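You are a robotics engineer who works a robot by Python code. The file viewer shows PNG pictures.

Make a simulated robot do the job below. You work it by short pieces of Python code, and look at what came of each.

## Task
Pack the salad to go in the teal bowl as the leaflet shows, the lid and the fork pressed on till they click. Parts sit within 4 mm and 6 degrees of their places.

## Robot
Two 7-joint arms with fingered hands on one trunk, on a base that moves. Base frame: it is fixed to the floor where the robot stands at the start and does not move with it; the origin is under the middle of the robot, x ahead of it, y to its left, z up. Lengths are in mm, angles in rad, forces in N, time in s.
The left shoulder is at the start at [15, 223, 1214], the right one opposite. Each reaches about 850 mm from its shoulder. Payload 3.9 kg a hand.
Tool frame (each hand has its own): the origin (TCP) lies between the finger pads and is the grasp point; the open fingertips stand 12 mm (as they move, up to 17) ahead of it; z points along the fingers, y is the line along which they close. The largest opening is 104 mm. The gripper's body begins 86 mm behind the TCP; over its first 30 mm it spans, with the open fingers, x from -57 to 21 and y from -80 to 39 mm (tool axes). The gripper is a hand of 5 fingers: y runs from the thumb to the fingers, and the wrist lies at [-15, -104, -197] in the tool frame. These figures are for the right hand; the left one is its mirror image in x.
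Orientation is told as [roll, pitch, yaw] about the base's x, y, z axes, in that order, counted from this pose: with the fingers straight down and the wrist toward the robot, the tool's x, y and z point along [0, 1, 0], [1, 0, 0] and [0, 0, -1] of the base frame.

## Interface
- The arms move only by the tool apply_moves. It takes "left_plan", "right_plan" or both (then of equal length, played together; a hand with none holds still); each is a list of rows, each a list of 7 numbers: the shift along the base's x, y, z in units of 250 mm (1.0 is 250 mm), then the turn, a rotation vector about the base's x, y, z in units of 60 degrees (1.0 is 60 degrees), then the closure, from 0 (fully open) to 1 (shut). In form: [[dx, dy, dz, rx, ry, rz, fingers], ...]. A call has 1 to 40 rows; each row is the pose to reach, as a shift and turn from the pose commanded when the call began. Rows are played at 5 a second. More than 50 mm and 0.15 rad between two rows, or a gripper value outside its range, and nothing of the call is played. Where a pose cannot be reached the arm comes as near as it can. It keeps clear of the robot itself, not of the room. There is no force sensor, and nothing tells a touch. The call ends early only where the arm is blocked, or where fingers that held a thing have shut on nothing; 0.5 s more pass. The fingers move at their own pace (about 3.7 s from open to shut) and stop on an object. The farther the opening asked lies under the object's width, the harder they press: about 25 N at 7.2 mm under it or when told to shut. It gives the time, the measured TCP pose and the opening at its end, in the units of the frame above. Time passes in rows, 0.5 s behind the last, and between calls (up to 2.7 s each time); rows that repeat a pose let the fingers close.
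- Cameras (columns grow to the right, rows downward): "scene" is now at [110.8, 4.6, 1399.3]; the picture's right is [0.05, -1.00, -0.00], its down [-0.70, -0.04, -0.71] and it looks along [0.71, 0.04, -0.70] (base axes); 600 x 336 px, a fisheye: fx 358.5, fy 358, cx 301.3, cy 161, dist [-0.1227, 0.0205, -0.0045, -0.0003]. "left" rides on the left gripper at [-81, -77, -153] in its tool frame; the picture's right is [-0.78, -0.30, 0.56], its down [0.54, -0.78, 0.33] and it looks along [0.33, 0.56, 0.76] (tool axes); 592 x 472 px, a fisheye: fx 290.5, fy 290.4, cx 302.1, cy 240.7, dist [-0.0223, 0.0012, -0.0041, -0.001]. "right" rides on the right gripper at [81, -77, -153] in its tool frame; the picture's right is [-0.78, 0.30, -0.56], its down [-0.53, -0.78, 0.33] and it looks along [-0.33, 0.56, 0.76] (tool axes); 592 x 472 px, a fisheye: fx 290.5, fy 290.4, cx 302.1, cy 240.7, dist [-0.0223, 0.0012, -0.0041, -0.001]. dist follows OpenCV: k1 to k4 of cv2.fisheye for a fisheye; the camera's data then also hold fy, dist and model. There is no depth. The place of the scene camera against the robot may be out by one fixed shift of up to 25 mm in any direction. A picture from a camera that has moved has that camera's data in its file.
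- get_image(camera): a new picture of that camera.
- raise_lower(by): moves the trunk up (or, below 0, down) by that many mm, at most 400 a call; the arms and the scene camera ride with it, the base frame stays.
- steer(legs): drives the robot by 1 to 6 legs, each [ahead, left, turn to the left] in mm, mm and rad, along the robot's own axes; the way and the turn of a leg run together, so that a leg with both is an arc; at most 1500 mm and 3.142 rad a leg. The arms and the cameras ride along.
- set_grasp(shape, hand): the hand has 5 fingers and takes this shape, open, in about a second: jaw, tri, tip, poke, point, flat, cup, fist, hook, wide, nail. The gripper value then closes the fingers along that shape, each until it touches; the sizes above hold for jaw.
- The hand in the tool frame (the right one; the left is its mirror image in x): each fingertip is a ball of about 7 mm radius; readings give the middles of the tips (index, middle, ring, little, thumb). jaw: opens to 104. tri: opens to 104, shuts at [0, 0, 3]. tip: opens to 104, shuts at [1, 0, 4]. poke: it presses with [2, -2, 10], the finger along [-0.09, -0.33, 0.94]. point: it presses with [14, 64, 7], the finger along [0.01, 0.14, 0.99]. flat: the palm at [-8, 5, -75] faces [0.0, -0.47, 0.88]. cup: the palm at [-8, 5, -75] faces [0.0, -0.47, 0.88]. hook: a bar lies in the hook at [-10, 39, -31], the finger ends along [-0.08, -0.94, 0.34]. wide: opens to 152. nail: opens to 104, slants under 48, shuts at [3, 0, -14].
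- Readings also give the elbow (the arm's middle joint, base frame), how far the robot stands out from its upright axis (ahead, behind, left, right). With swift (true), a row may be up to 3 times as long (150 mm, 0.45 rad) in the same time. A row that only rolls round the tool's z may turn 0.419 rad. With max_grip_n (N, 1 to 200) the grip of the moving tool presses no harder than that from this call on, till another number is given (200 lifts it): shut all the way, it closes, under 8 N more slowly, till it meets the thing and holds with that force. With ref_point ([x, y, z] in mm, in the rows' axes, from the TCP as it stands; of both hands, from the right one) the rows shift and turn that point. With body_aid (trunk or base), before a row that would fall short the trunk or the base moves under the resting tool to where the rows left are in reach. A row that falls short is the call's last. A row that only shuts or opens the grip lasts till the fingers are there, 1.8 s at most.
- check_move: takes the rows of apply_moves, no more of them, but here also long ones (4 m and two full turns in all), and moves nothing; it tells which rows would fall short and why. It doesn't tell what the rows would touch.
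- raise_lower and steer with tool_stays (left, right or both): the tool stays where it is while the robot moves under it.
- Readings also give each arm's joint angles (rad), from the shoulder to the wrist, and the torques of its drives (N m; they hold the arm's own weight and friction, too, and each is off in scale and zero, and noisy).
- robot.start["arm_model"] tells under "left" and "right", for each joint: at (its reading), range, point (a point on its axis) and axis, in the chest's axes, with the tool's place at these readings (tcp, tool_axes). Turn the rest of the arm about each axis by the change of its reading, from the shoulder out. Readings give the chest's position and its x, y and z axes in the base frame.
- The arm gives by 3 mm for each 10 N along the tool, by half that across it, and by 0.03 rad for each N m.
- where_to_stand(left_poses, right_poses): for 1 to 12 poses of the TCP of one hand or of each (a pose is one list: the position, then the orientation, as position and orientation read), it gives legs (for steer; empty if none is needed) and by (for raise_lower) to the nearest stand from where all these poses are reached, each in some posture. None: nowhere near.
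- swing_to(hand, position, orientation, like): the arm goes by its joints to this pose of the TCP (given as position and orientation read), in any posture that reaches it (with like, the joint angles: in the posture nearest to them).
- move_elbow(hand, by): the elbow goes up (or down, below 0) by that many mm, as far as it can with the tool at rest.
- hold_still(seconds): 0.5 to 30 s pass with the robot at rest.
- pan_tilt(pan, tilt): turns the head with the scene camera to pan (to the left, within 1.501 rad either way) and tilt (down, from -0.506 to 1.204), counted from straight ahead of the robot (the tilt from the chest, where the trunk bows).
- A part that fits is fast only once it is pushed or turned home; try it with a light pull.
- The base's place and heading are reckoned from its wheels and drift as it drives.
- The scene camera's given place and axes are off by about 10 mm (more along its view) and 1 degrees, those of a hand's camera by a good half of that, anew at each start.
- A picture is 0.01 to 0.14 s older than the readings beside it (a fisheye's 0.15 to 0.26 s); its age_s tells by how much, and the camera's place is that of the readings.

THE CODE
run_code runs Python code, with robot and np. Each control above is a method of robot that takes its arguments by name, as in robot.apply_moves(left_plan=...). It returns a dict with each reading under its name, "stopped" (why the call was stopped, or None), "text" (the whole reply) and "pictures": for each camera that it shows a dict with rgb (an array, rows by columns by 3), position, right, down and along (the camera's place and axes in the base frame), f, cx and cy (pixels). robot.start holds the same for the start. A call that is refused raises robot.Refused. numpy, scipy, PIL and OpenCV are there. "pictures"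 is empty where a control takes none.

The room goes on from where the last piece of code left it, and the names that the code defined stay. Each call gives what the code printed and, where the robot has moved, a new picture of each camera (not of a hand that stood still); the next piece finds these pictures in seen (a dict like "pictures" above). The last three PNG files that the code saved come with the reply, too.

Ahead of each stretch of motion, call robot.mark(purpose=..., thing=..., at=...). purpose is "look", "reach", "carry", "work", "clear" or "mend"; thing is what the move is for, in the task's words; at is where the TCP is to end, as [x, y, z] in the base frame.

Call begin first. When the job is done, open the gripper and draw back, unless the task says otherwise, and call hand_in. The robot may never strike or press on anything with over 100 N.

Request:
begin()

```text
The code runs in /workdir/runs/start0.
time: 0.0
left_position: [578.4, 140.1, 1161.1]
left_orientation: [0.0, 0.001, 0.001]
left_gripper_width: 103.7
left_shape: jaw
left_fingertips: [[-5.2, 57.7, 2.6], [11.2, 59.7, 3.4], [27.5, 60.6, -0.3], [42.2, 57.1, -19.0], [-0.5, -58.9, 2.2]]
left_joint angles: [1.431, 0.428, -0.84, 1.515, 0.822, -1.78, 0.731]
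left_joint torques: [18.54, -0.05, 5.83, 0.31, -0.53, 0.65, 0.01]
left_elbow: [314.8, 345.1, 1179.3]
right_position: [438.6, -334.7, 1173.9]
right_orientation: [-0.001, 0.0, 0.0]
right_gripper_width: 103.5
right_shape: jaw
right_fingertips: [[5.8, 58.2, 2.6], [-11.1, 58.5, 3.3], [-27.4, 59.1, -0.4], [-43.5, 57.2, -19.2], [0.5, -58.4, 1.6]]
right_joint angles: [1.274, 1.124, -0.611, 1.988, -1.887, 1.759, -2.494]
right_joint torques: [11.3, 2.73, 5.04, -0.33, -0.47, -0.63, -0.04]
right_elbow: [163.5, -514.2, 1183.0]
trunk travel left (down, up): [-328.0, 64.0]
robot x, y, heading: [0.3, 1.1, 0.0]
stands out: [655.0, 349.0, 424.0, 593.0]
chest position: [-23.5, -1.6, 1214.6]
chest axes: [[0.9998, 0.0, -0.0175], [0.0, 1.0, 0.001], [0.0175, -0.001, 0.9998]]
head pan, tilt: [0.054, 0.764]
at 0 s; pictures: scene, right, left
```

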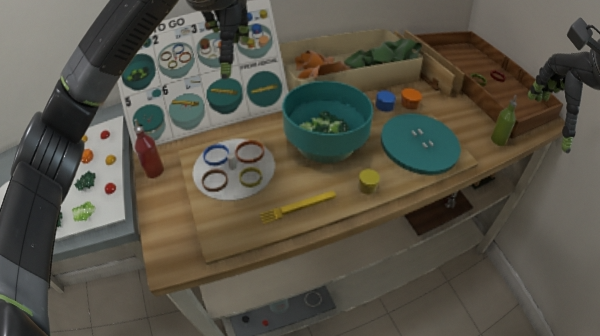

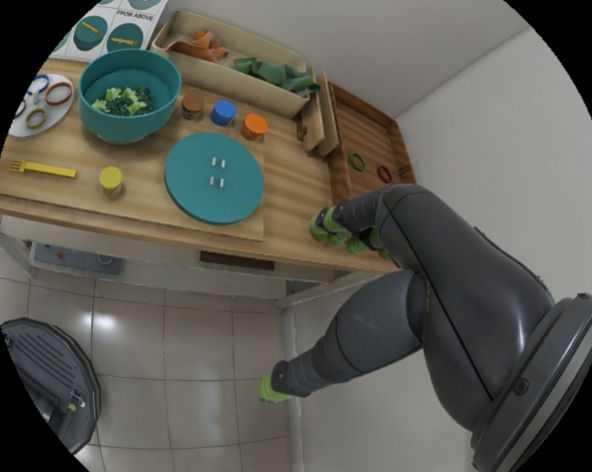

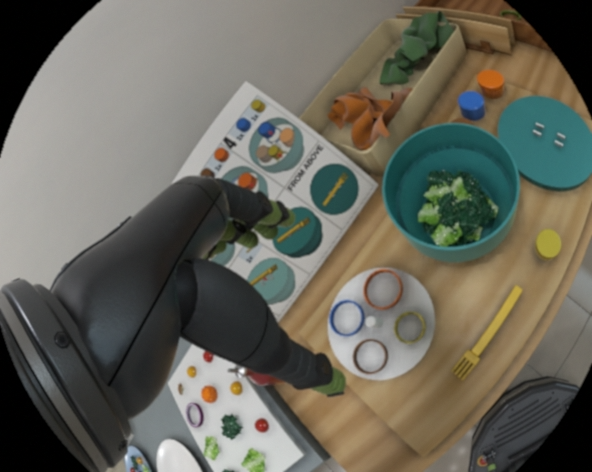

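```python
import numpy as np, cv2
from PIL import Image
print(robot.start.keys())
P=robot.start['pictures']
for k,v in P.items():
    print(k,{a:(b if a!='rgb' else b.shape) for a,b in v.items()})
def crop(p,box,s,name):
    im=Image.fromarray(p['rgb']).crop(box)
    im=im.resize((int(im.width*s),int(im.height*s)),Image.BICUBIC); im.save(name)
crop(P['scene'],(100,0,320,160),6,'a.png')
crop(P['left'],(170,70,390,320),5,'b.png')
crop(P['scene'],(180,50,480,240),5,'c.png')
print(robot.start['arm_model'])
```

```text
dict_keys(['stopped', 'text', 'time', 'left_position', 'left_orientation', 'left_gripper_width', 'left_shape', 'left_fingertips', 'left_joint angles', 'left_joint torques', 'left_elbow', 'right_position', 'right_orientation', 'right_gripper_width', 'right_shape', 'right_fingertips', 'right_joint angles', 'right_joint torques', 'right_elbow', 'trunk travel left (down, up)', 'robot x, y, heading', 'stands out', 'chest position', 'chest axes', 'head pan, tilt', 'pictures', 'arm_model'])
scene {'position': array([ 110.8,    4.6, 1399.3]), 'right': array([ 0.0541, -0.9985, -0.002 ]), 'down': array([-0.7038, -0.0367, -0.7094]), 'along': array([ 0.7083,  0.0398, -0.7048]), 'f': 358.5, 'cx': 301.3, 'cy': 161.0, 'fy': 358.0, 'dist': array([-0.1227,  0.0205, -0.0045, -0.0003]), 'model': 'fisheye', 'age_s': 0.206, 'rgb': (336, 600, 3)}
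right {'position': array([ 363. , -254.2, 1326.8]), 'right': array([ 0.2972, -0.7764,  0.5558]), 'down': array([-0.7769, -0.5351, -0.332 ]), 'along': array([ 0.5552, -0.3332, -0.7621]), 'f': 290.5, 'cx': 302.1, 'cy': 240.7, 'fy': 290.4, 'dist': array([-0.0223,  0.0012, -0.0041, -0.001 ]), 'model': 'fisheye', 'age_s': 0.244, 'rgb': (472, 592, 3)}
left {'position': array([ 502.8,   58.2, 1312.2]), 'right': array([-0.2956, -0.777 , -0.5558]), 'down': array([-0.7787,  0.533 , -0.3309]), 'along': array([ 0.5533,  0.335 , -0.7627]), 'f': 290.5, 'cx': 302.1, 'cy': 240.7, 'fy': 290.4, 'dist': array([-0.0223,  0.0012, -0.0041, -0.001 ]), 'model': 'fisheye', 'age_s': 0.214, 'rgb': (472, 592, 3)}
{'left': {'at': [1.43082, 0.42673, -0.83881, 1.51512, 0.82153, -1.77954, 0.73217], 'range': [[-1.15192, 2.96706], [-0.40143, 2.56563], [-2.56563, 2.56563], [0.03491, 2.51327], [-2.86234, 2.86234], [-2.00713, 2.00713], [-3.00197, 3.00197]], 'point': [[38.2, 154.8, 0.4], [38.2, 224.3, 0.4], [126.8, 265.0, -12.0], [341.5, 346.3, -28.6], [402.3, 292.2, 27.5], [494.2, 158.1, 153.4], [528.0, 158.0, 110.0]], 'axis': [[0.0, -1.0, 0.001], [0.1381, 0.001, 0.9904], [-0.9016, -0.4138, 0.1262], [0.1713, -0.6093, -0.7742], [-0.4468, 0.6524, -0.6122], [-0.5262, -0.745, -0.4099], [-0.6153, 0.0009, 0.7883]], 'slides': [False, False, False, False, False, False, False], 'tcp': [602.0, 142.8, -42.1], 'tool_axes': [[-0.001, 1.0, -0.0018], [0.9999, 0.001, 0.017], [0.017, -0.0018, -0.9999]]}, 'right': {'at': [1.27461, 1.12329, -0.61069, 1.98863, -1.88635, 1.75982, -2.4939], 'range': [[-1.15192, 2.96706], [-0.40143, 2.56563], [-2.56563, 2.56563], [0.03491, 2.51327], [-2.86234, 2.86234], [-2.00713, 2.00713], [-3.00197, 3.00197]], 'point': [[38.2, -152.3, 0.8], [38.2, -221.8, 0.8], [78.9, -310.4, -11.4], [188.5, -512.2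, -27.4], [250.6, -469.2, 36.4], [353.7, -347.3, 165.9], [387.6, -347.4, 122.6]], 'axis': [[0.0, -1.0, 0.001], [-0.2904, -0.001, -0.9569], [0.4141, -0.9016, -0.1247], [-0.5403, -0.3538, 0.7635], [0.5015, 0.5932, 0.6297], [-0.4747, 0.7972, -0.373], [0.6161, -0.0016, -0.7877]], 'slides': [False, False, False, False, False, False, False], 'tcp': [461.7, -332.6, -29.4], 'tool_axes': [[0.0007, 1.0, -0.0016], [0.9998, -0.0006, 0.018], [0.018, -0.0016, -0.9998]]}}
at 0 s; pictures: a.png, b.png, c.png
```

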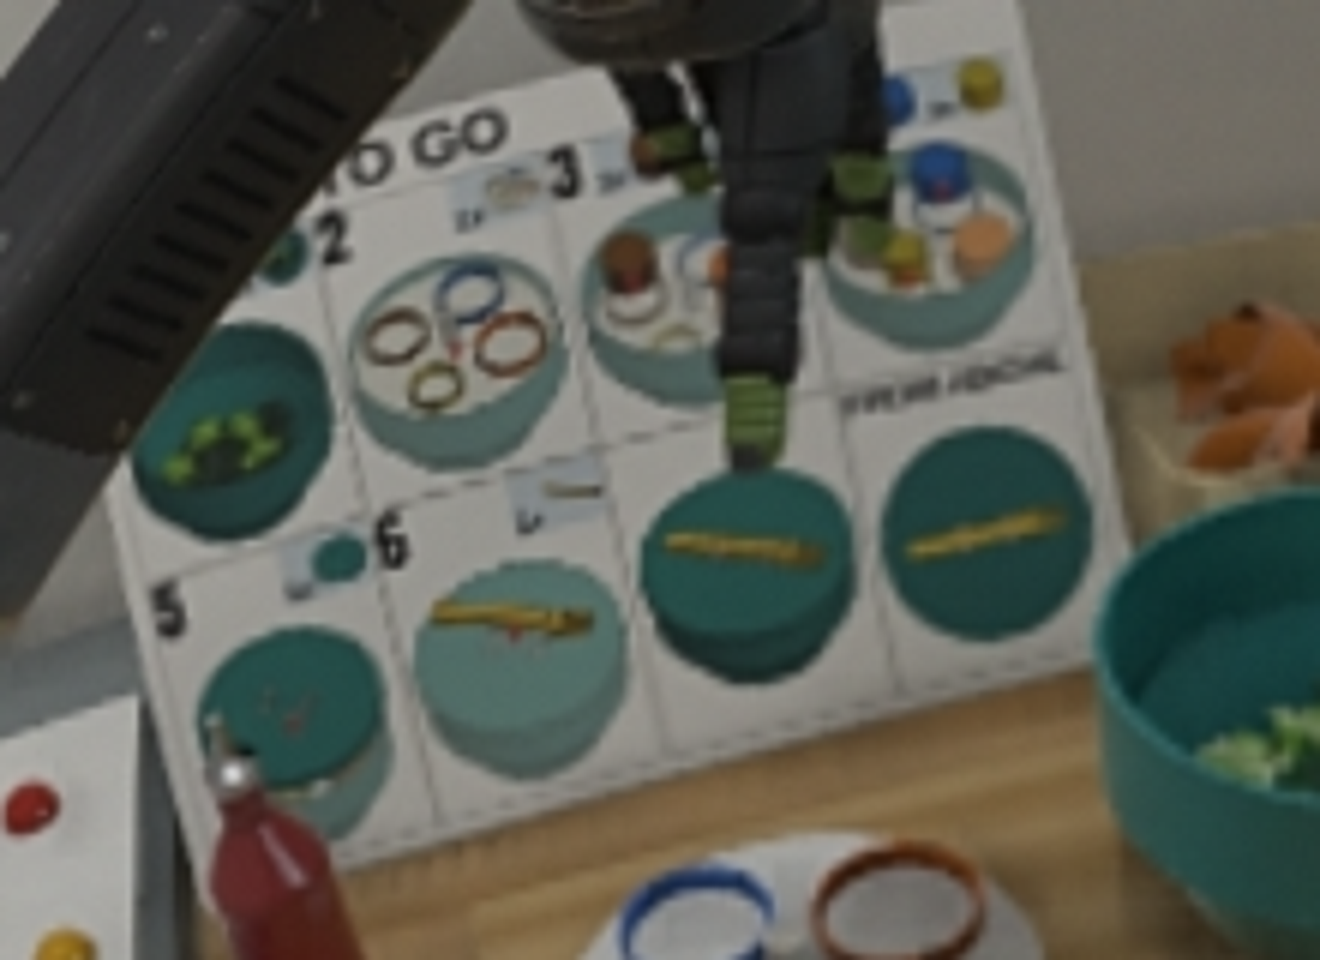

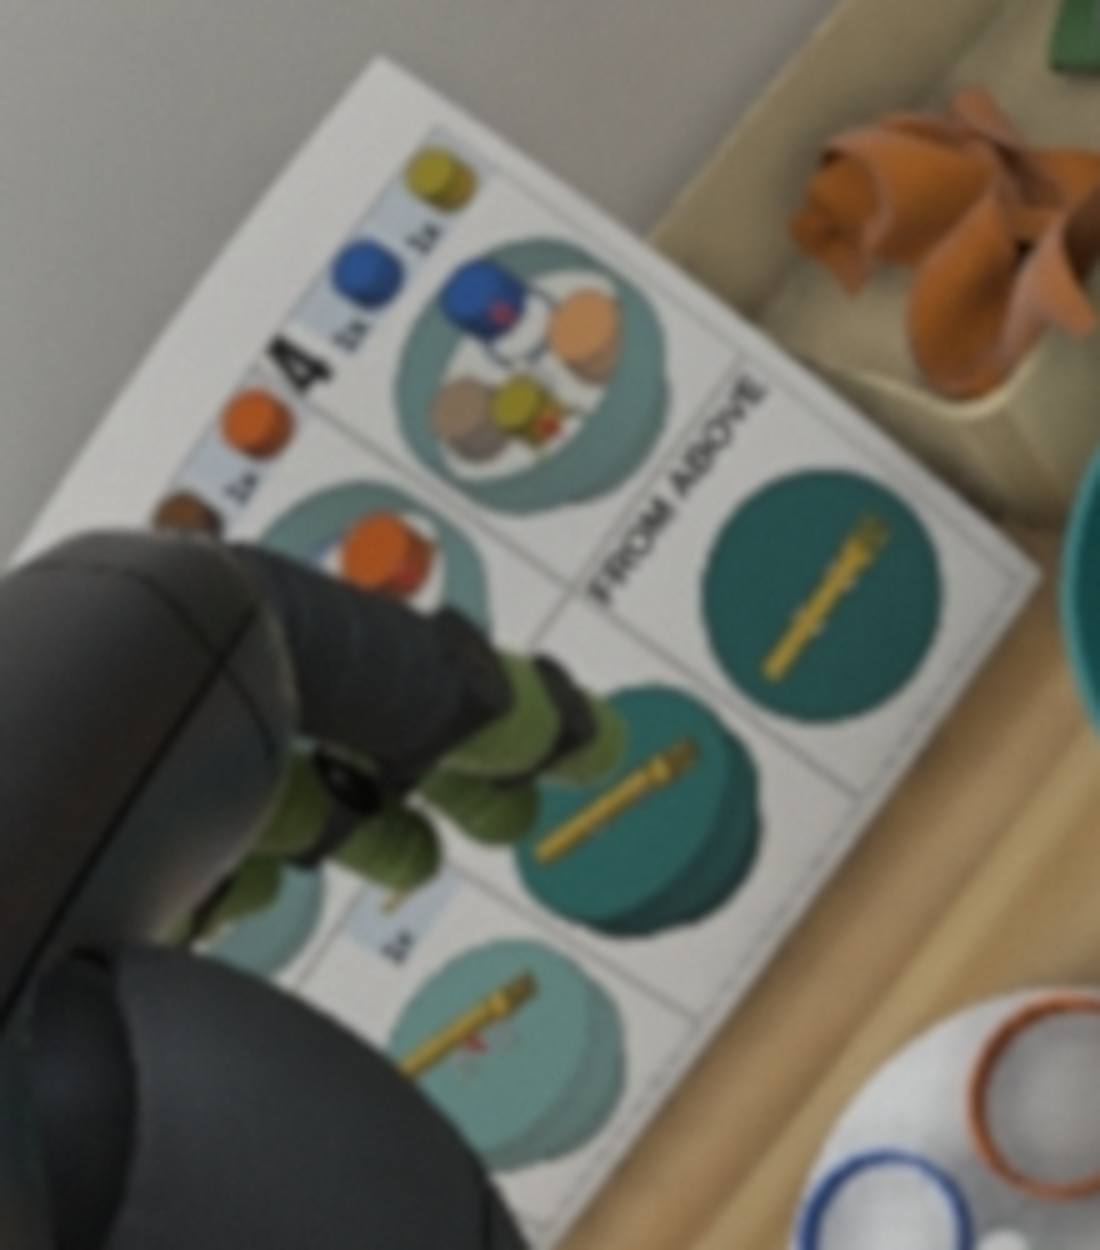

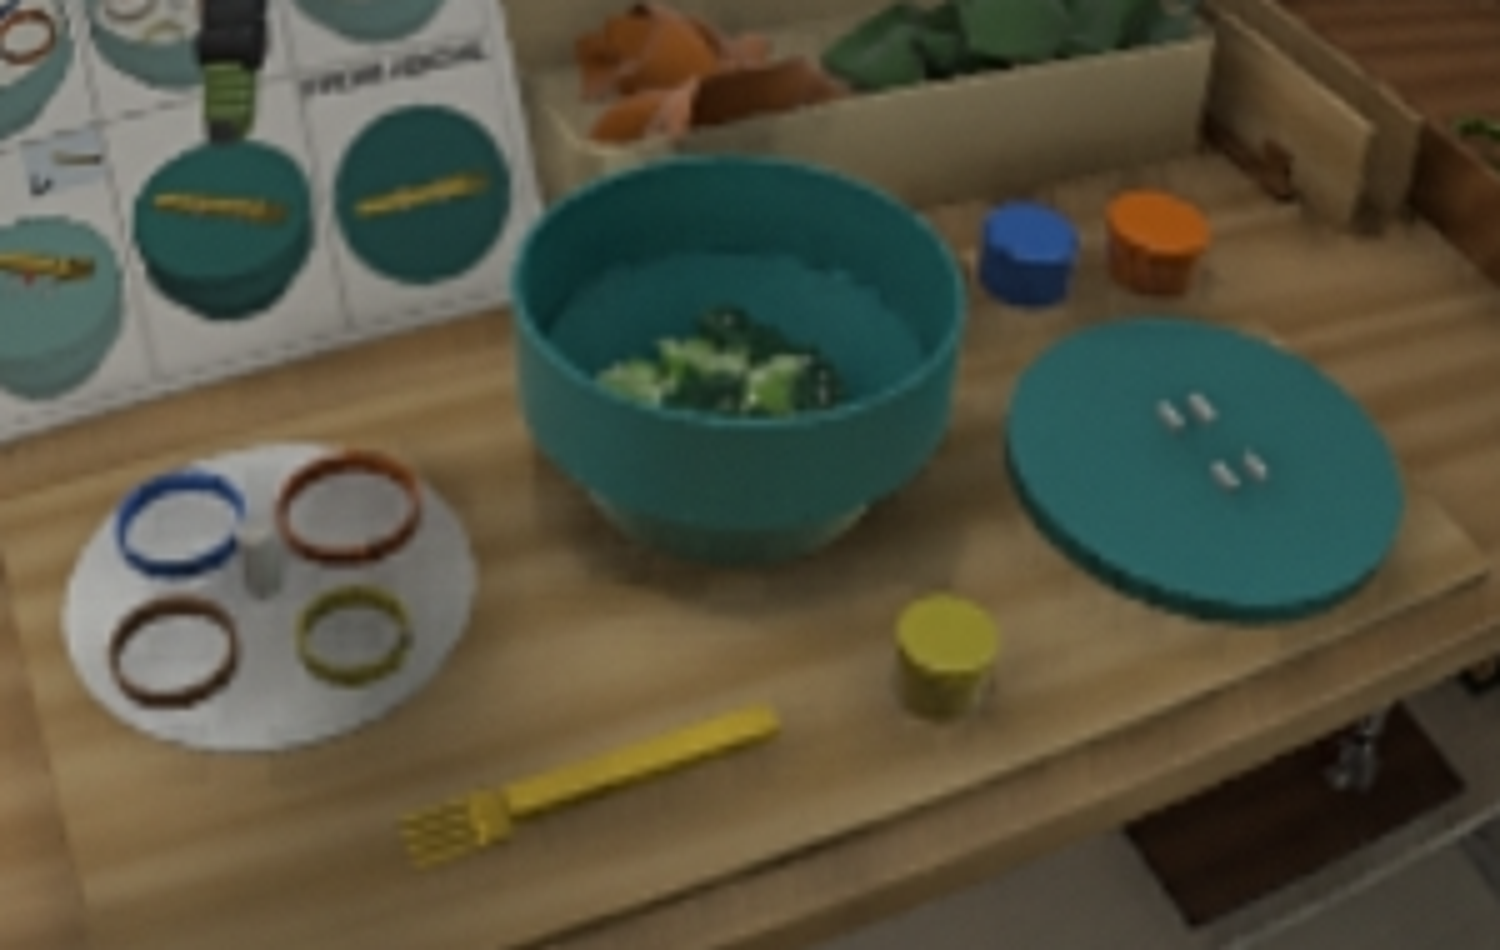

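```python
from scipy.spatial.transform import Rotation as Rot
from scipy.optimize import least_squares
def avg(cam,n=6):
    ps=[]
    for i in range(n):
        r=robot.get_image(camera=cam)
        ps.append(r['pictures'][cam])
    p=dict(ps[-1]); p['rgb']=np.clip(np.mean([q['rgb'].astype(float) for q in ps],0)+.5,0,255).astype(np.uint8)
    return p,r
def Rm(p): return np.array([p['right'],p['down'],p['along']])
def proj(p,X):
    X=np.atleast_2d(np.asarray(X,float)); c=(X-p['position'])@Rm(p).T
    r=np.hypot(c[:,0],c[:,1]); th=np.arctan2(r,c[:,2]); k=p['dist']
    td=th*(1+k[0]*th**2+k[1]*th**4+k[2]*th**6+k[3]*th**8)
    s=td/np.maximum(r,1e-9)
    return np.stack([p['cx']+p['f']*c[:,0]*s,p['cy']+p['fy']*c[:,1]*s],1)
def ray(p,uv):
    uv=np.atleast_2d(np.asarray(uv,float))
    x=(uv[:,0]-p['cx'])/p['f']; y=(uv[:,1]-p['cy'])/p['fy']; td=np.hypot(x,y); th=td.copy(); k=p['dist']
    for i in range(20):
        f=th*(1+k[0]*th**2+k[1]*th**4+k[2]*th**6+k[3]*th**8)-td
        d=1+3*k[0]*th**2+5*k[1]*th**4+7*k[2]*th**6+9*k[3]*th**8
        th-=f/d
    s=np.sin(th)/np.maximum(td,1e-9)
    return np.stack([x*s,y*s,np.cos(th)],1)@Rm(p)
def onz(p,uv,z):
    d=ray(p,uv); t=(z-p['position'][2])/d[:,2]
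    return p['position']+d*t[:,None]
def tri(obs):
    A=np.zeros((3,3));b=np.zeros(3)
    for p,uv in obs:
        d=ray(p,uv)[0]; M=np.eye(3)-np.outer(d,d); A+=M;b+=M@p['position']
    X=np.linalg.solve(A,b)
    return X,[np.round(proj(p,X)[0]-np.array(uv),1) for p,uv in obs]
def gcrop(p,box,s,name,step=10,pts=None,gain=1.0):
    x0,y0,x1,y1=box
    M=np.array([[s,0,-x0*s],[0,s,-y0*s]],float)
    im=cv2.warpAffine(np.clip(p['rgb']*gain,0,255).astype(np.uint8),M,(int((x1-x0)*s),int((y1-y0)*s)),flags=cv2.INTER_CUBIC)
    if step:
        for x in range(int(np.ceil(x0/step)*step),x1,step):
            X=int((x-x0)*s); cv2.line(im,(X,0),(X,8),(255,255,255),1); cv2.putText(im,str(x),(X-12,20),0,0.4,(255,255,255),1)
            for y in range(int(np.ceil(y0/step)*step),y1,step):
                cv2.circle(im,(X,int((y-y0)*s)),1,(255,0,255),-1)
        for y in range(int(np.ceil(y0/step)*step),y1,step):
            Y=int((y-y0)*s); cv2.line(im,(0,Y),(8,Y),(255,255,255),1); cv2.putText(im,str(y),(10,Y+4),0,0.4,(255,255,255),1)
    if pts is not None:
        for u,v in pts: cv2.circle(im,(int(round((u-x0)*s)),int(round((v-y0)*s))),1,(255,0,0),-1)
    if name: Image.fromarray(im).save(name)
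    return im
S0,r=avg('scene');L0,r=avg('left');R0,r=avg('right')
print(r['text'])
gcrop(S0,(180,70,480,230),5,'a.png',gain=1.4)
gcrop(L0,(310,50,592,400),4,'b.png',gain=1.3)
gcrop(R0,(0,30,290,240),5,'c.png',gain=1.3)
```

```text
taken
at 0 s; pictures: a.png, b.png, c.png
```

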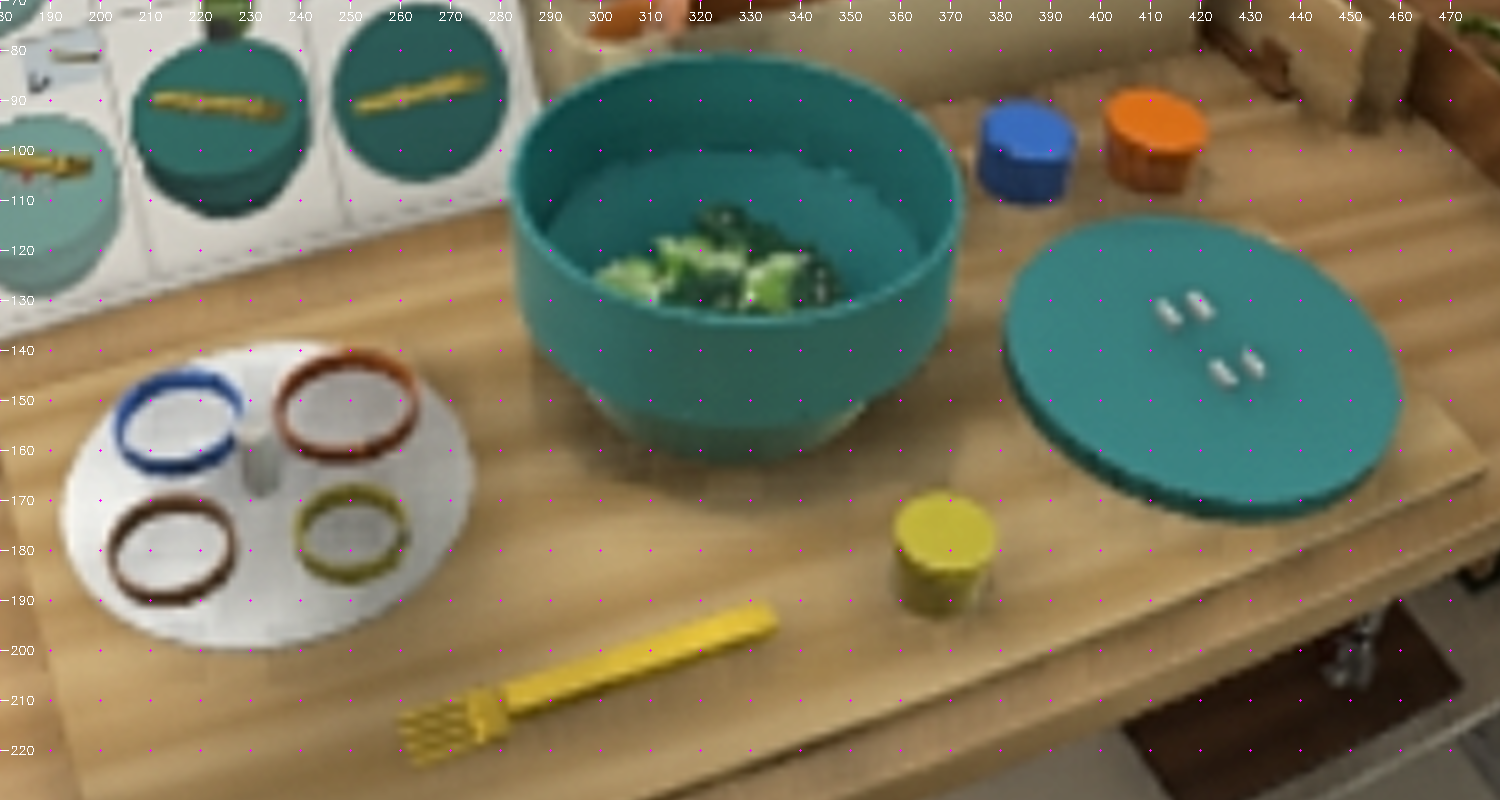

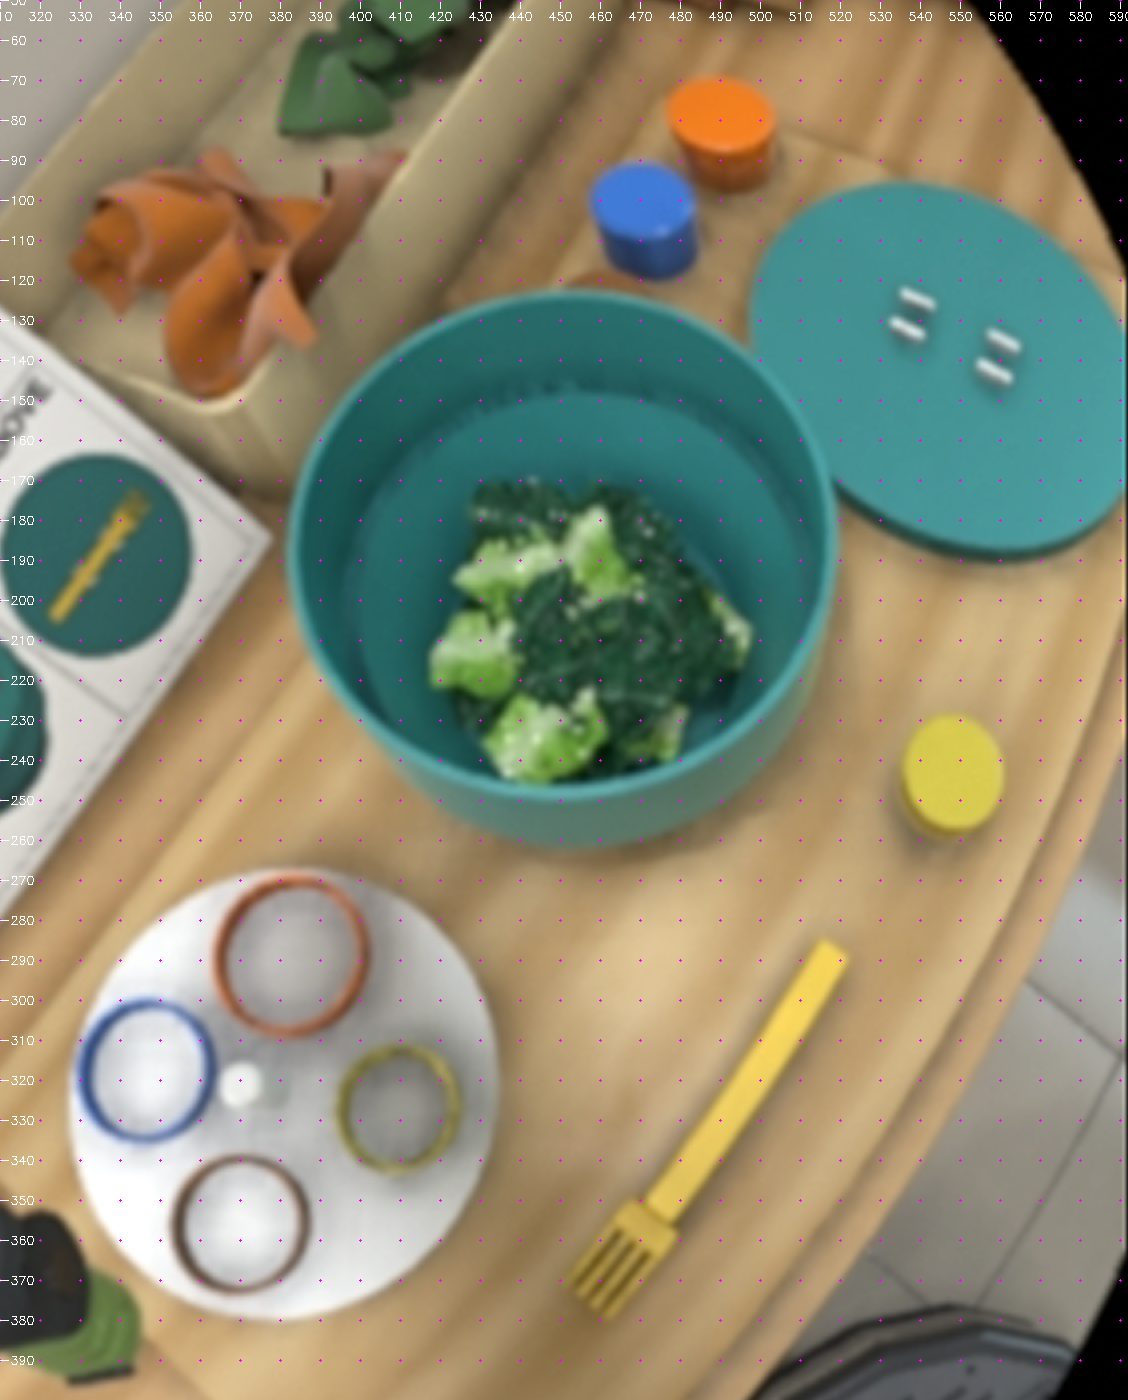

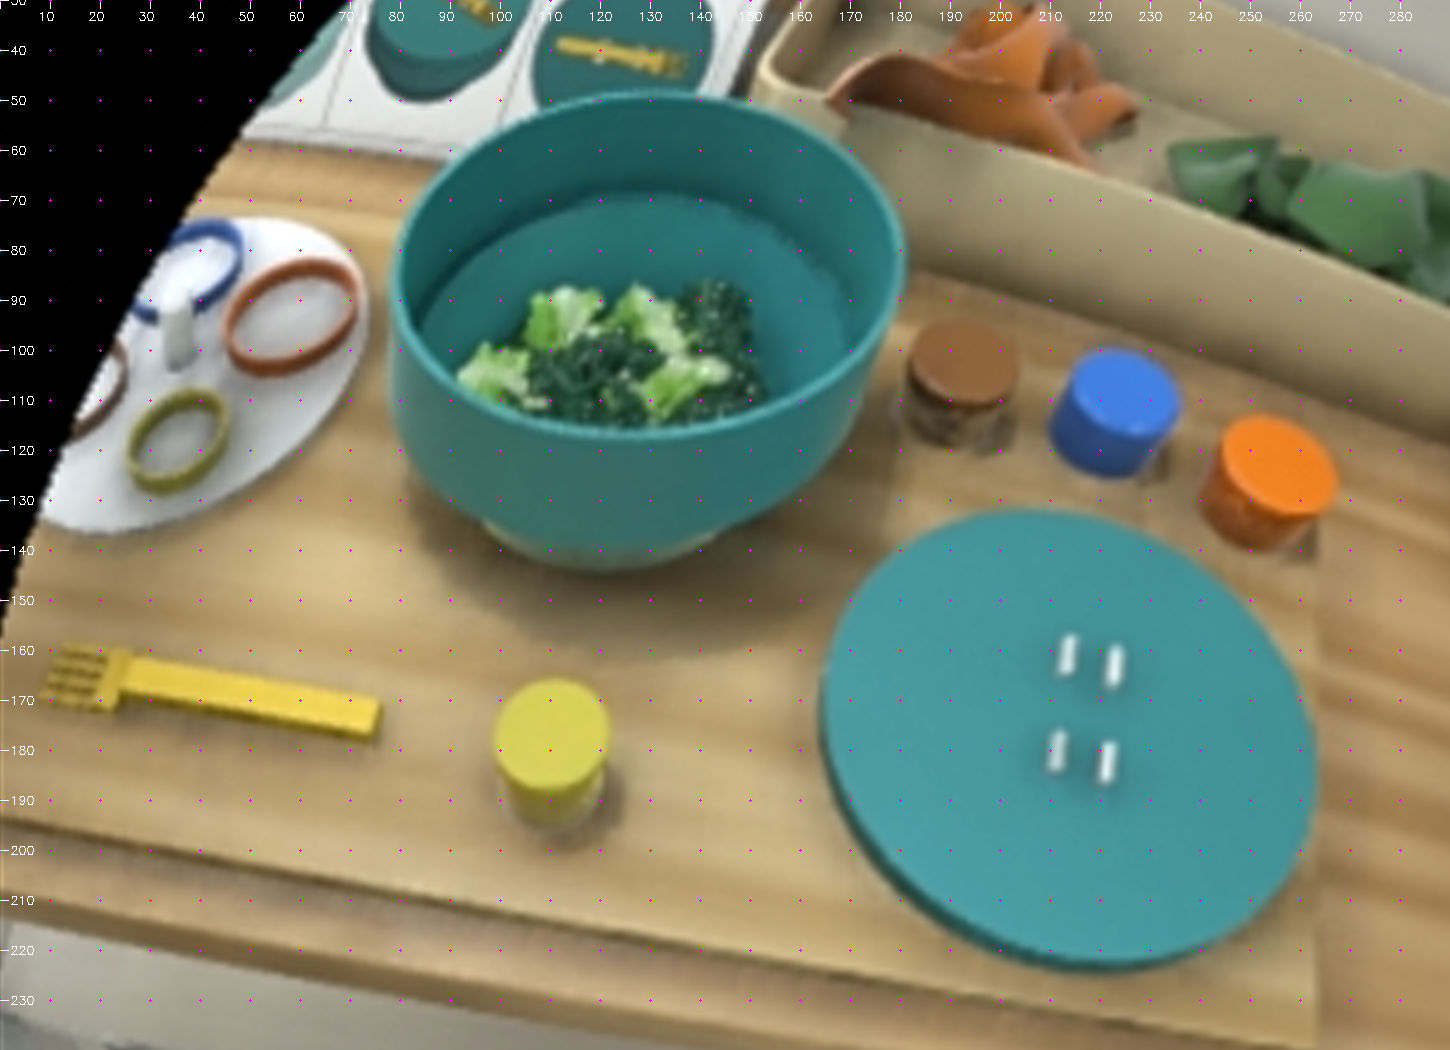

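```python
np.set_printoptions(precision=2,suppress=True,linewidth=160)
O={'knob':dict(S=(231,157),L=(370,321.3),R=(35,90.6)),
'yel':dict(S=(369,176),L=(548.5,243),R=(110.4,176.6)),
'blu':dict(S=(385.4,96),L=(470.8,100),R=(224.8,108.2)),
'ora':dict(S=(411.2,93.8),L=(490.3,78.5),R=(255.6,123)),
'c1':dict(S=(413.8,132.2),L=(536.8,132),R=(213.6,160.8)),
'c2':dict(S=(420.2,130.8),L=(539.3,124.5),R=(223,163)),
'c3':dict(S=(424.6,144.4),L=(558.5,142.8),R=(211.6,180)),
'c4':dict(S=(430.6,142.8),L=(560.8,135),R=(221.4,182.4)),
'fend':dict(S=(334.2,192.4),L=(519,287.3),R=(75.6,173.4)),
'rO':dict(S=(249.4,151),L=(382.8,289),R=(58.4,93.6)),
'rY':dict(S=(250.4,176.8),L=(409.8,327.3),R=(35.6,118.2)),
'rB':dict(S=(215.8,154.4),L=(346.8,317.5)),
'rN':dict(S=(214.4,180),L=(370.3,356)),
'fneck':dict(S=(281,209.8),L=(475.3,353),R=(25.4,165)),
}
C=dict(S=S0,L=L0,R=R0)
for k,o in O.items():
    X,e=tri([(C[c],uv) for c,uv in o.items()]); s=''
    if 'R' in o:
        X2,e2=tri([(C[c],o[c]) for c in 'LR']); s=f'{X2} {e2}'
    print(k,X,e,'|',s)
```

```text
knob [597.2  173.62 922.51] [array([-2.1, -1.3]), array([2.5, 2.5]), array([ 2. , -0.3])] | [598.65 177.36 921.32] [array([0.1, 2.8]), array([ 1.7, -1. ])]
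yel [555.61 -96.36 922.83] [array([0.8, 0.6]), array([-0.1,  1.8]), array([ 1. , -1.7])] | [555.34 -97.29 921.8 ] [array([0.3, 1.8]), array([ 1.3, -0.9])]
blu [ 824.4  -163.94  924.2 ] [array([ 1.5, -0.4]), array([-0.4,  2.7]), array([ 0.6, -1.1])] | [ 822.72 -165.62  926.69] [array([0.7, 1.8]), array([ 1.3, -1. ])]
ora [ 840.53 -234.44  925.9 ] [array([ 1.7, -0.3]), array([-0.4,  2.5]), array([ 0.4, -1.3])] | [ 839.28 -236.42  927.69] [array([0.6, 1.7]), array([ 1.3, -1. ])]
c1 [ 704.46 -216.    911.54] [array([1.7, 0.1]), array([-0.4,  2.5]), array([ 0.6, -1.8])] | [ 703.8  -218.05  912.11] [array([0.6, 2. ]), array([ 1.5, -1.1])]
c2 [ 712.49 -232.95  911.19] [array([ 1.6, -0.2]), array([-0.4,  2.6]), array([ 0.7, -1.4])] | [ 711.66 -234.59  912.68] [array([0.6, 1.9]), array([ 1.4, -1.1])]
c3 [ 666.19 -234.21  911.05] [array([1.8, 0. ]), array([-0.6,  2.2]), array([ 0.4, -1.6])] | [ 665.54 -236.25  911.78] [array([0.4, 1.6]), array([ 1.3, -0.9])]
c4 [ 674.   -251.01  910.59] [array([ 1.9, -0.2]), array([-0.6,  2.5]), array([ 0.3, -1.5])] | [ 673.17 -253.08  912.1 ] [array([0.5, 1.7]), array([ 1.3, -1. ])]
fend [534.46 -32.02 898.07] [array([0.1, 0.6]), array([0.3, 1.4]), array([ 1.1, -1.4])] | [534.36 -32.01 896.16] [array([0.2, 1.7]), array([ 1.2, -0.8])]
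rO [639.58 143.7  897.31] [array([-0.9, -0.2]), array([1.3, 2.3]), array([ 1.9, -1. ])] | [640.57 145.8  895.49] [array([0.3, 2.7]), array([ 1.7, -1.1])]
rY [567.46 130.98 897.57] [array([-1.4, -0.3]), array([1.6, 2.1]), array([ 1.8, -0.9])] | [568.27 133.65 895.27] [array([0.1, 2.5]), array([ 1.6, -0.9])]
rB [634.68 217.07 888.65] [array([-0.7, -0.1]), array([ 0.9, -0.5])] | 
rN [560.58 203.49 890.55] [array([-1.1, -0.2]), array([ 1.4, -0.7])] | 
fneck [489.22  63.25 898.19] [array([-0.8,  0.6]), array([1.2, 1.5]), array([ 1.5, -1.6])] | [489.11  65.11 894.42] [array([0. , 2.1]), array([ 1.4, -0.8])]
at 0 s; pictures: none, as the robot has not moved
```

```python
def circ(c,n=90,a0=0,a1=360):
    a=np.radians(np.linspace(a0,a1,n,endpoint=False)); return np.stack([c[0]+c[3]*np.cos(a),c[1]+c[3]*np.sin(a),np.full(n,c[2])],1)
def cres(p,uv,c):
    X=onz(p,uv,c[2]); a=np.arctan2(X[:,1]-c[1],X[:,0]-c[0])
    f=lambda a:proj(p,np.stack([c[0]+c[3]*np.cos(a),c[1]+c[3]*np.sin(a),np.full(len(a),c[2])],1))
    q=f(a); t=f(a+1e-3)-q; t/=np.linalg.norm(t,axis=1)[:,None]
    d=np.asarray(uv)-q
    return d[:,0]*t[:,1]-d[:,1]*t[:,0]
def px(l,x0,y0,s): return np.array(l)/s+[x0,y0]
def fitc(obs,c0):
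    r=least_squares(lambda c:np.concatenate([cres(p,uv,c) for p,uv in obs]),c0,loss='soft_l1',f_scale=.5); return r.x,np.std(r.fun)
s=lambda l:(S0,px(l,180,70,5)); l_=lambda l:(L0,px(l,310,50,4)); r_=lambda l:(R0,px(l,0,30,5))
print('bowl',fitc([s([(510,185),(735,53),(965,195),(740,326),(580,85),(900,97)]),l_([(287,550),(570,288),(838,530),(560,800),(370,372),(760,360)]),r_([(390,275),(660,88),(906,255),(620,439),(480,145),(830,135)])],[680,-20,985,86]))
print('lid',fitc([s([(1005,330),(1150,215),(1401,395),(1250,507),(1300,260),(1100,455)]),l_([(750,320),(905,182),(1010,550),(1070,260),(870,500)]),r_([(824,700),(1030,508),(1318,770),(1110,962),(1220,585),(930,880)])],[689,-234,903,88]))
print('tray',fitc([s([(62,520),(290,342),(474,480),(240,649),(120,615),(400,595)]),l_([(68,1110),(290,868),(499,1090),(275,1319),(430,1255)]),r_([(369,310),(110,533),(260,217),(280,455)])],[598,175,890,80]))
print('brown',onz(R0,(192.8,102.4),925))
print('table edge',onz(S0,[(151,290),(350,235),(480,182),(562,131)],878))
print('board',onz(S0,[(206,262),(477,163),(178,146)],888))
print('legs floor',onz(S0,[(482,252)],0),onz(R0,[(280,303),(33,277)],0))
print('base',onz(R0,[(100,400),(80,350),(30,320),(85,445)],200))
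print('bottles',onz(S0,[(155,173),(499,141)],878))
print('box front top',tri([(R0,(153,45)),(L0,(366,151))]), onz(R0,[(290,119)],885))
```

```text
bowl (array([685.35, -16.42, 989.28,  93.  ]), np.float64(1.4505462263888114))
lid (array([ 690.01, -235.03,  902.92,   95.77]), np.float64(1.4489563649892565))
tray (array([600.59, 173.14, 889.87,  86.92]), np.float64(1.3370171907022528))
brown [[ 780.81 -107.66  925.  ]]
table edge [[ 310.53  272.13  878.  ]
 [ 455.61  -60.92  878.  ]
 [ 589.76 -360.93  878.  ]
 [ 813.36 -787.15  878.  ]]
board [[ 377.31  179.29  888.  ]
 [ 638.95 -364.49  888.  ]
 [ 658.01  312.6   888.  ]]
legs floor [[ 916.53 -856.85    0.  ]] [[ 910.73 -843.69    0.  ]
 [ 354.52  288.51    0.  ]]
base [[ 111.11 -239.52  200.  ]
 [ 241.29  -98.86  200.  ]
 [ 213.36  132.95  200.  ]
 [-101.52 -242.08  200.  ]]
bottles [[ 581.39  348.01  878.  ]
 [ 734.71 -472.63  878.  ]]
box front top (array([824.04,  51.04, 965.57]), [array([ 1.6, -1.2]), array([0.9, 2.4])]) [[ 979.02 -295.08  885.  ]]
at 0 s; pictures: none, as the robot has not moved
```

```python
for yaw in (0,0.4,0.8):
    lp=[[598,175,910,0,0,yaw-0.4],[675,-20,960,0,0,yaw-0.8],[675,-20,1050,0,0,yaw-0.8]]
    rp=[[840,-235,915,0,0,yaw],[800,-95,915,0,0,yaw],[823,-165,915,0,0,yaw],[555,-96,915,0,0,yaw],[720,-20,970,0,0,yaw],[675,30,970,0,0,yaw],[689,-234,905,0,0,yaw],[510,20,895,0,0,yaw]]
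    r=robot.where_to_stand(left_poses=lp,right_poses=rp); print(yaw,r['text'])
```

```text
0 legs: [[225.0, -75.0, 0.0]]
by: 0.0
0.4 legs: [[225.0, -75.0, 0.0]]
by: -100.0
0.8 legs: [[225.0, -75.0, 0.0]]
by: -100.0
at 0 s; pictures: scene
```

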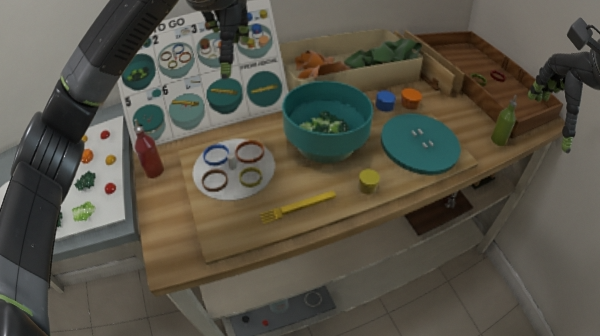

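```python
th=0.42; n=np.array([np.cos(th),np.sin(th)]); t=np.array([-n[1],n[0]])
def tf(X): X=np.atleast_2d(X); return np.c_[X[:,:2]@n,X[:,:2]@t,X[:,2]]
print('wall',tf(onz(R0,[(288,310),(295,400),(300,460)],0)))
print('leaflet top right',tf(tri([(S0,(269,-1)),(L0,(246,81))])[0]),'bottom right',tf(tri([(S0,(293,108)),(L0,(378,184.5))])[0]))
print('edge',tf(onz(R0,[(0,208),(150,240),(380,270)],878)),tf(onz(S0,[(151,290),(350,235)],878)))
print('legs',tf(onz(R0,[(280,303),(33,277)],0)))
B=125*n-320*t
def loc(x,y,z,yaw):
    d=np.array([x,y])-B; return [float(d@n),float(d@t),z,0,0,yaw]
lp=[loc(600,175,910,-1.2),loc(685,-16,970,-0.15),loc(685,-16,1040,-0.15),loc(500,35,895,0),loc(685,-16,1000,-1.57),loc(685,-16,1050,-1.57),loc(555,-96,915,-0.8),loc(650,-150,897,0),loc(645,70,1030,0)]
rp=[loc(840,-235,915,0),loc(781,-108,915,0),loc(823,-165,915,0),loc(555,-96,915,0.8),loc(730,4,975,1.57),loc(640,-36,975,1.57),loc(665,30,975,0),loc(665,30,1040,0),loc(689,-234,905,0),loc(689,-234,905,1.57),loc(730,-320,897,0)]
print(np.array(lp),np.array(rp))
print(robot.where_to_stand(left_poses=lp,right_poses=rp)['text'])
for p in lp: print('L',np.array(p),robot.where_to_stand(left_poses=[p])['text'].replace('\n',' '))
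for p in rp: print('R',np.array(p),robot.where_to_stand(right_poses=[p])['text'].replace('\n',' '))
```

```text
wall [[  452.1  -1189.91     0.  ]
 [  -41.72 -1209.34     0.  ]
 [ -407.36 -1220.58     0.  ]]
leaflet top right [[1114.8  -323.37 1058.63]] bottom right [[ 790.24 -280.1   864.69]]
edge [[ 394.35 -107.08  878.  ]
 [ 393.27 -399.7   878.  ]
 [ 410.77 -922.99  878.  ]] [[ 394.51  121.86  878.  ]
 [ 391.17 -241.4   878.  ]]
legs [[  487.55 -1141.73     0.  ]
 [  441.35   118.88     0.  ]]
[[ 494.21  235.13  910.      0.      0.     -1.2 ]
 [ 493.94   26.07  970.      0.      0.     -0.15]
 [ 493.94   26.07 1040.      0.      0.     -0.15]
 [ 345.82  148.08  895.      0.      0.      0.  ]
 [ 493.94   26.07 1000.      0.      0.     -1.57]
 [ 493.94   26.07 1050.      0.      0.     -1.57]
 [ 342.62    6.04  915.      0.      0.     -0.8 ]
 [ 407.34  -82.01  897.      0.      0.      0.  ]
 [ 492.49  120.91 1030.      0.      0.      0.  ]] [[ 546.17 -237.09  915.      0.      0.      0.  ]
 [ 544.08  -97.07  915.      0.      0.      0.  ]
 [ 559.19 -166.25  915.      0.      0.      0.  ]
 [ 342.62    6.04  915.      0.      0.      0.8 ]
 [ 543.19   25.99  975.      0.      0.      1.57]
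 [ 444.7    26.16  975.      0.      0.      1.57]
 [ 494.44   76.23  975.      0.      0.      0.  ]
 [ 494.44   76.23 1040.      0.      0.      0.  ]
 [ 408.7  -174.61  905.      0.      0.      0.  ]
 [ 408.7  -174.61  905.      0.      0.      1.57]
 [ 411.07 -269.85  897.      0.      0.      0.  ]]
legs: []
by: 0.0
L [494.21 235.13 910.     0.     0.    -1.2 ] legs: [] by: 0.0
L [493.94  26.07 970.     0.     0.    -0.15] legs: [] by: 0.0
L [ 493.94   26.07 1040.      0.      0.     -0.15] legs: [] by: 0.0
L [345.82 148.08 895.     0.     0.     0.  ] legs: [] by: 0.0
L [ 493.94   26.07 1000.      0.      0.     -1.57] legs: [] by: 0.0
L [ 493.94   26.07 1050.      0.      0.     -1.57] legs: [] by: 0.0
L [342.62   6.04 915.     0.     0.    -0.8 ] legs: [] by: 0.0
L [407.34 -82.01 897.     0.     0.     0.  ] legs: [] by: 0.0
L [ 492.49  120.91 1030.      0.      0.      0.  ] legs: [] by: 0.0
R [ 546.17 -237.09  915.      0.      0.      0.  ] legs: [] by: 0.0
R [544.08 -97.07 915.     0.     0.     0.  ] legs: [] by: 0.0
R [ 559.19 -166.25  915.      0.      0.      0.  ] legs: [] by: 0.0
R [342.62   6.04 915.     0.     0.     0.8 ] legs: [] by: 0.0
R [543.19  25.99 975.     0.     0.     1.57] legs: [[75.0, 0.0, 0.0]] by: 0.0
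R [444.7   26.16 975.     0.     0.     1.57] legs: [] by: 0.0
R [494.44  76.23 975.     0.     0.     0.  ] legs: [] by: 0.0
R [ 494.44   76.23 1040.      0.      0.      0.  ] legs: [] by: 0.0
R [ 408.7  -174.61  905.      0.      0.      0.  ] legs: [] by: 0.0
R [ 408.7  -174.61  905.      0.      0.      1.57] legs: [] by: 0.0
R [ 411.07 -269.85  897.      0.      0.      0.  ] legs: [] by: 0.0
at 0 s; pictures: scene
```

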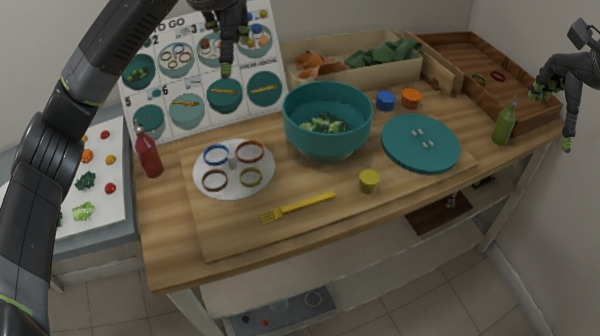

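```python
B=130*n-312*t
A=np.array([[np.sin(th)/th,-(1-np.cos(th))/th],[(1-np.cos(th))/th,np.sin(th)/th]])
al=np.linalg.solve(A,B); print(B,al)
lpos=B+578*n+140*t
robot.mark(purpose='reach',thing='tray',at=[float(lpos[0]),float(lpos[1]),1161])
r=robot.steer(legs=[[float(al[0]),float(al[1]),th]]); print(r['text']); st=r
```

```text
[ 245.92 -231.87] [ 193.6 -280.1]
time: 2.9
left_position: [720.7, 116.2, 1160.8]
left_orientation: [0.004, 0.002, 0.403]
left_gripper_width: 103.7
left_shape: jaw
left_fingertips: [[-5.2, 57.7, 2.6], [11.2, 59.7, 3.4], [27.5, 60.6, -0.3], [42.2, 57.1, -19.0], [-0.5, -58.9, 2.2]]
left_joint angles: [1.431, 0.426, -0.84, 1.515, 0.822, -1.78, 0.731]
left_joint torques: [18.31, 0.28, 5.99, 1.01, -0.44, 0.59, -0.08]
left_elbow: [399.1, 200.6, 1179.3]
right_position: [776.8, -377.2, 1175.0]
right_orientation: [0.002, 0.002, 0.402]
right_gripper_width: 103.5
right_shape: jaw
right_fingertips: [[5.8, 58.2, 2.6], [-11.1, 58.5, 3.3], [-27.4, 59.1, -0.4], [-43.5, 57.2, -19.2], [0.5, -58.4, 1.6]]
right_joint angles: [1.276, 1.122, -0.611, 1.988, -1.885, 1.761, -2.494]
right_joint torques: [11.9, 2.59, 4.97, -0.16, -0.49, -0.53, 0.02]
right_elbow: [592.2, -646.1, 1181.9]
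trunk travel left (down, up): [-328.0, 64.0]
robot x, y, heading: [240.7, -237.8, 0.398]
stands out: [655.0, 349.0, 423.0, 593.0]
chest position: [219.7, -248.4, 1213.2]
chest axes: [[0.9204, 0.3906, -0.0175], [-0.3907, 0.9205, 0.001], [0.0165, 0.0059, 0.9998]]
head pan, tilt: [0.054, 0.764]
at 3 s; pictures: scene, right, left
```

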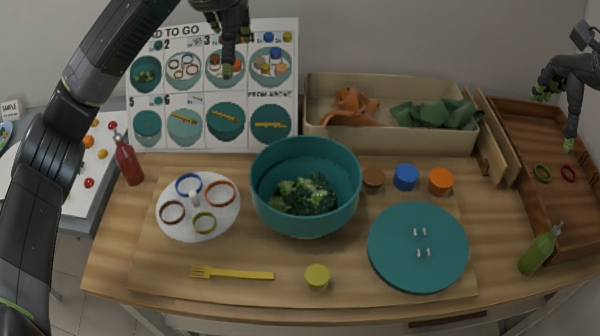

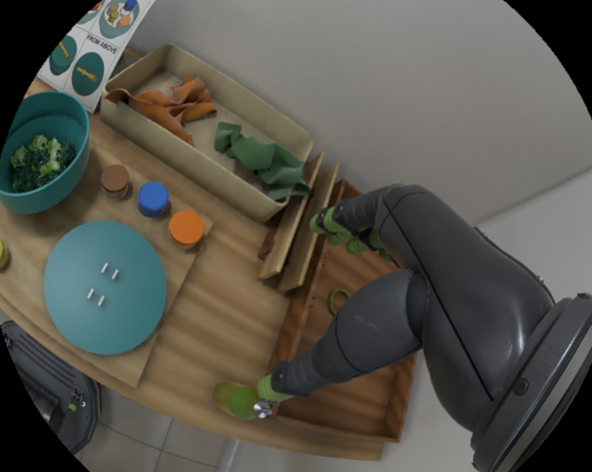

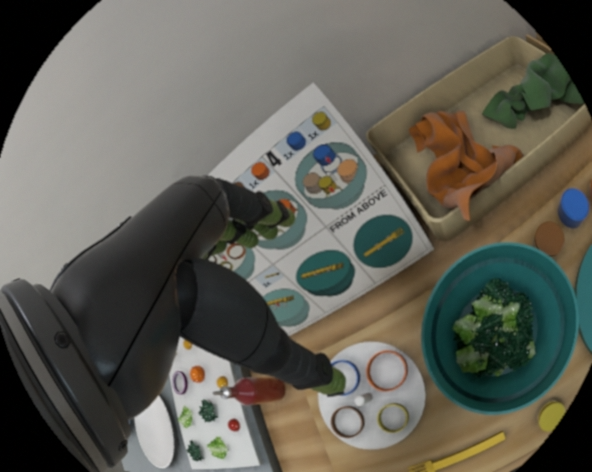

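```python
S1,r=avg('scene');L1,r=avg('left');R1,r=avg('right')
gcrop(S1,(145,125,480,305),4.6,'a.png',gain=1.4)
gcrop(L1,(305,180,592,472),4.5,'b.png',gain=1.3)
gcrop(R1,(0,85,225,395),4.5,'c.png',gain=1.3)
```

```text
at 3 s; pictures: a.png, b.png, c.png
```

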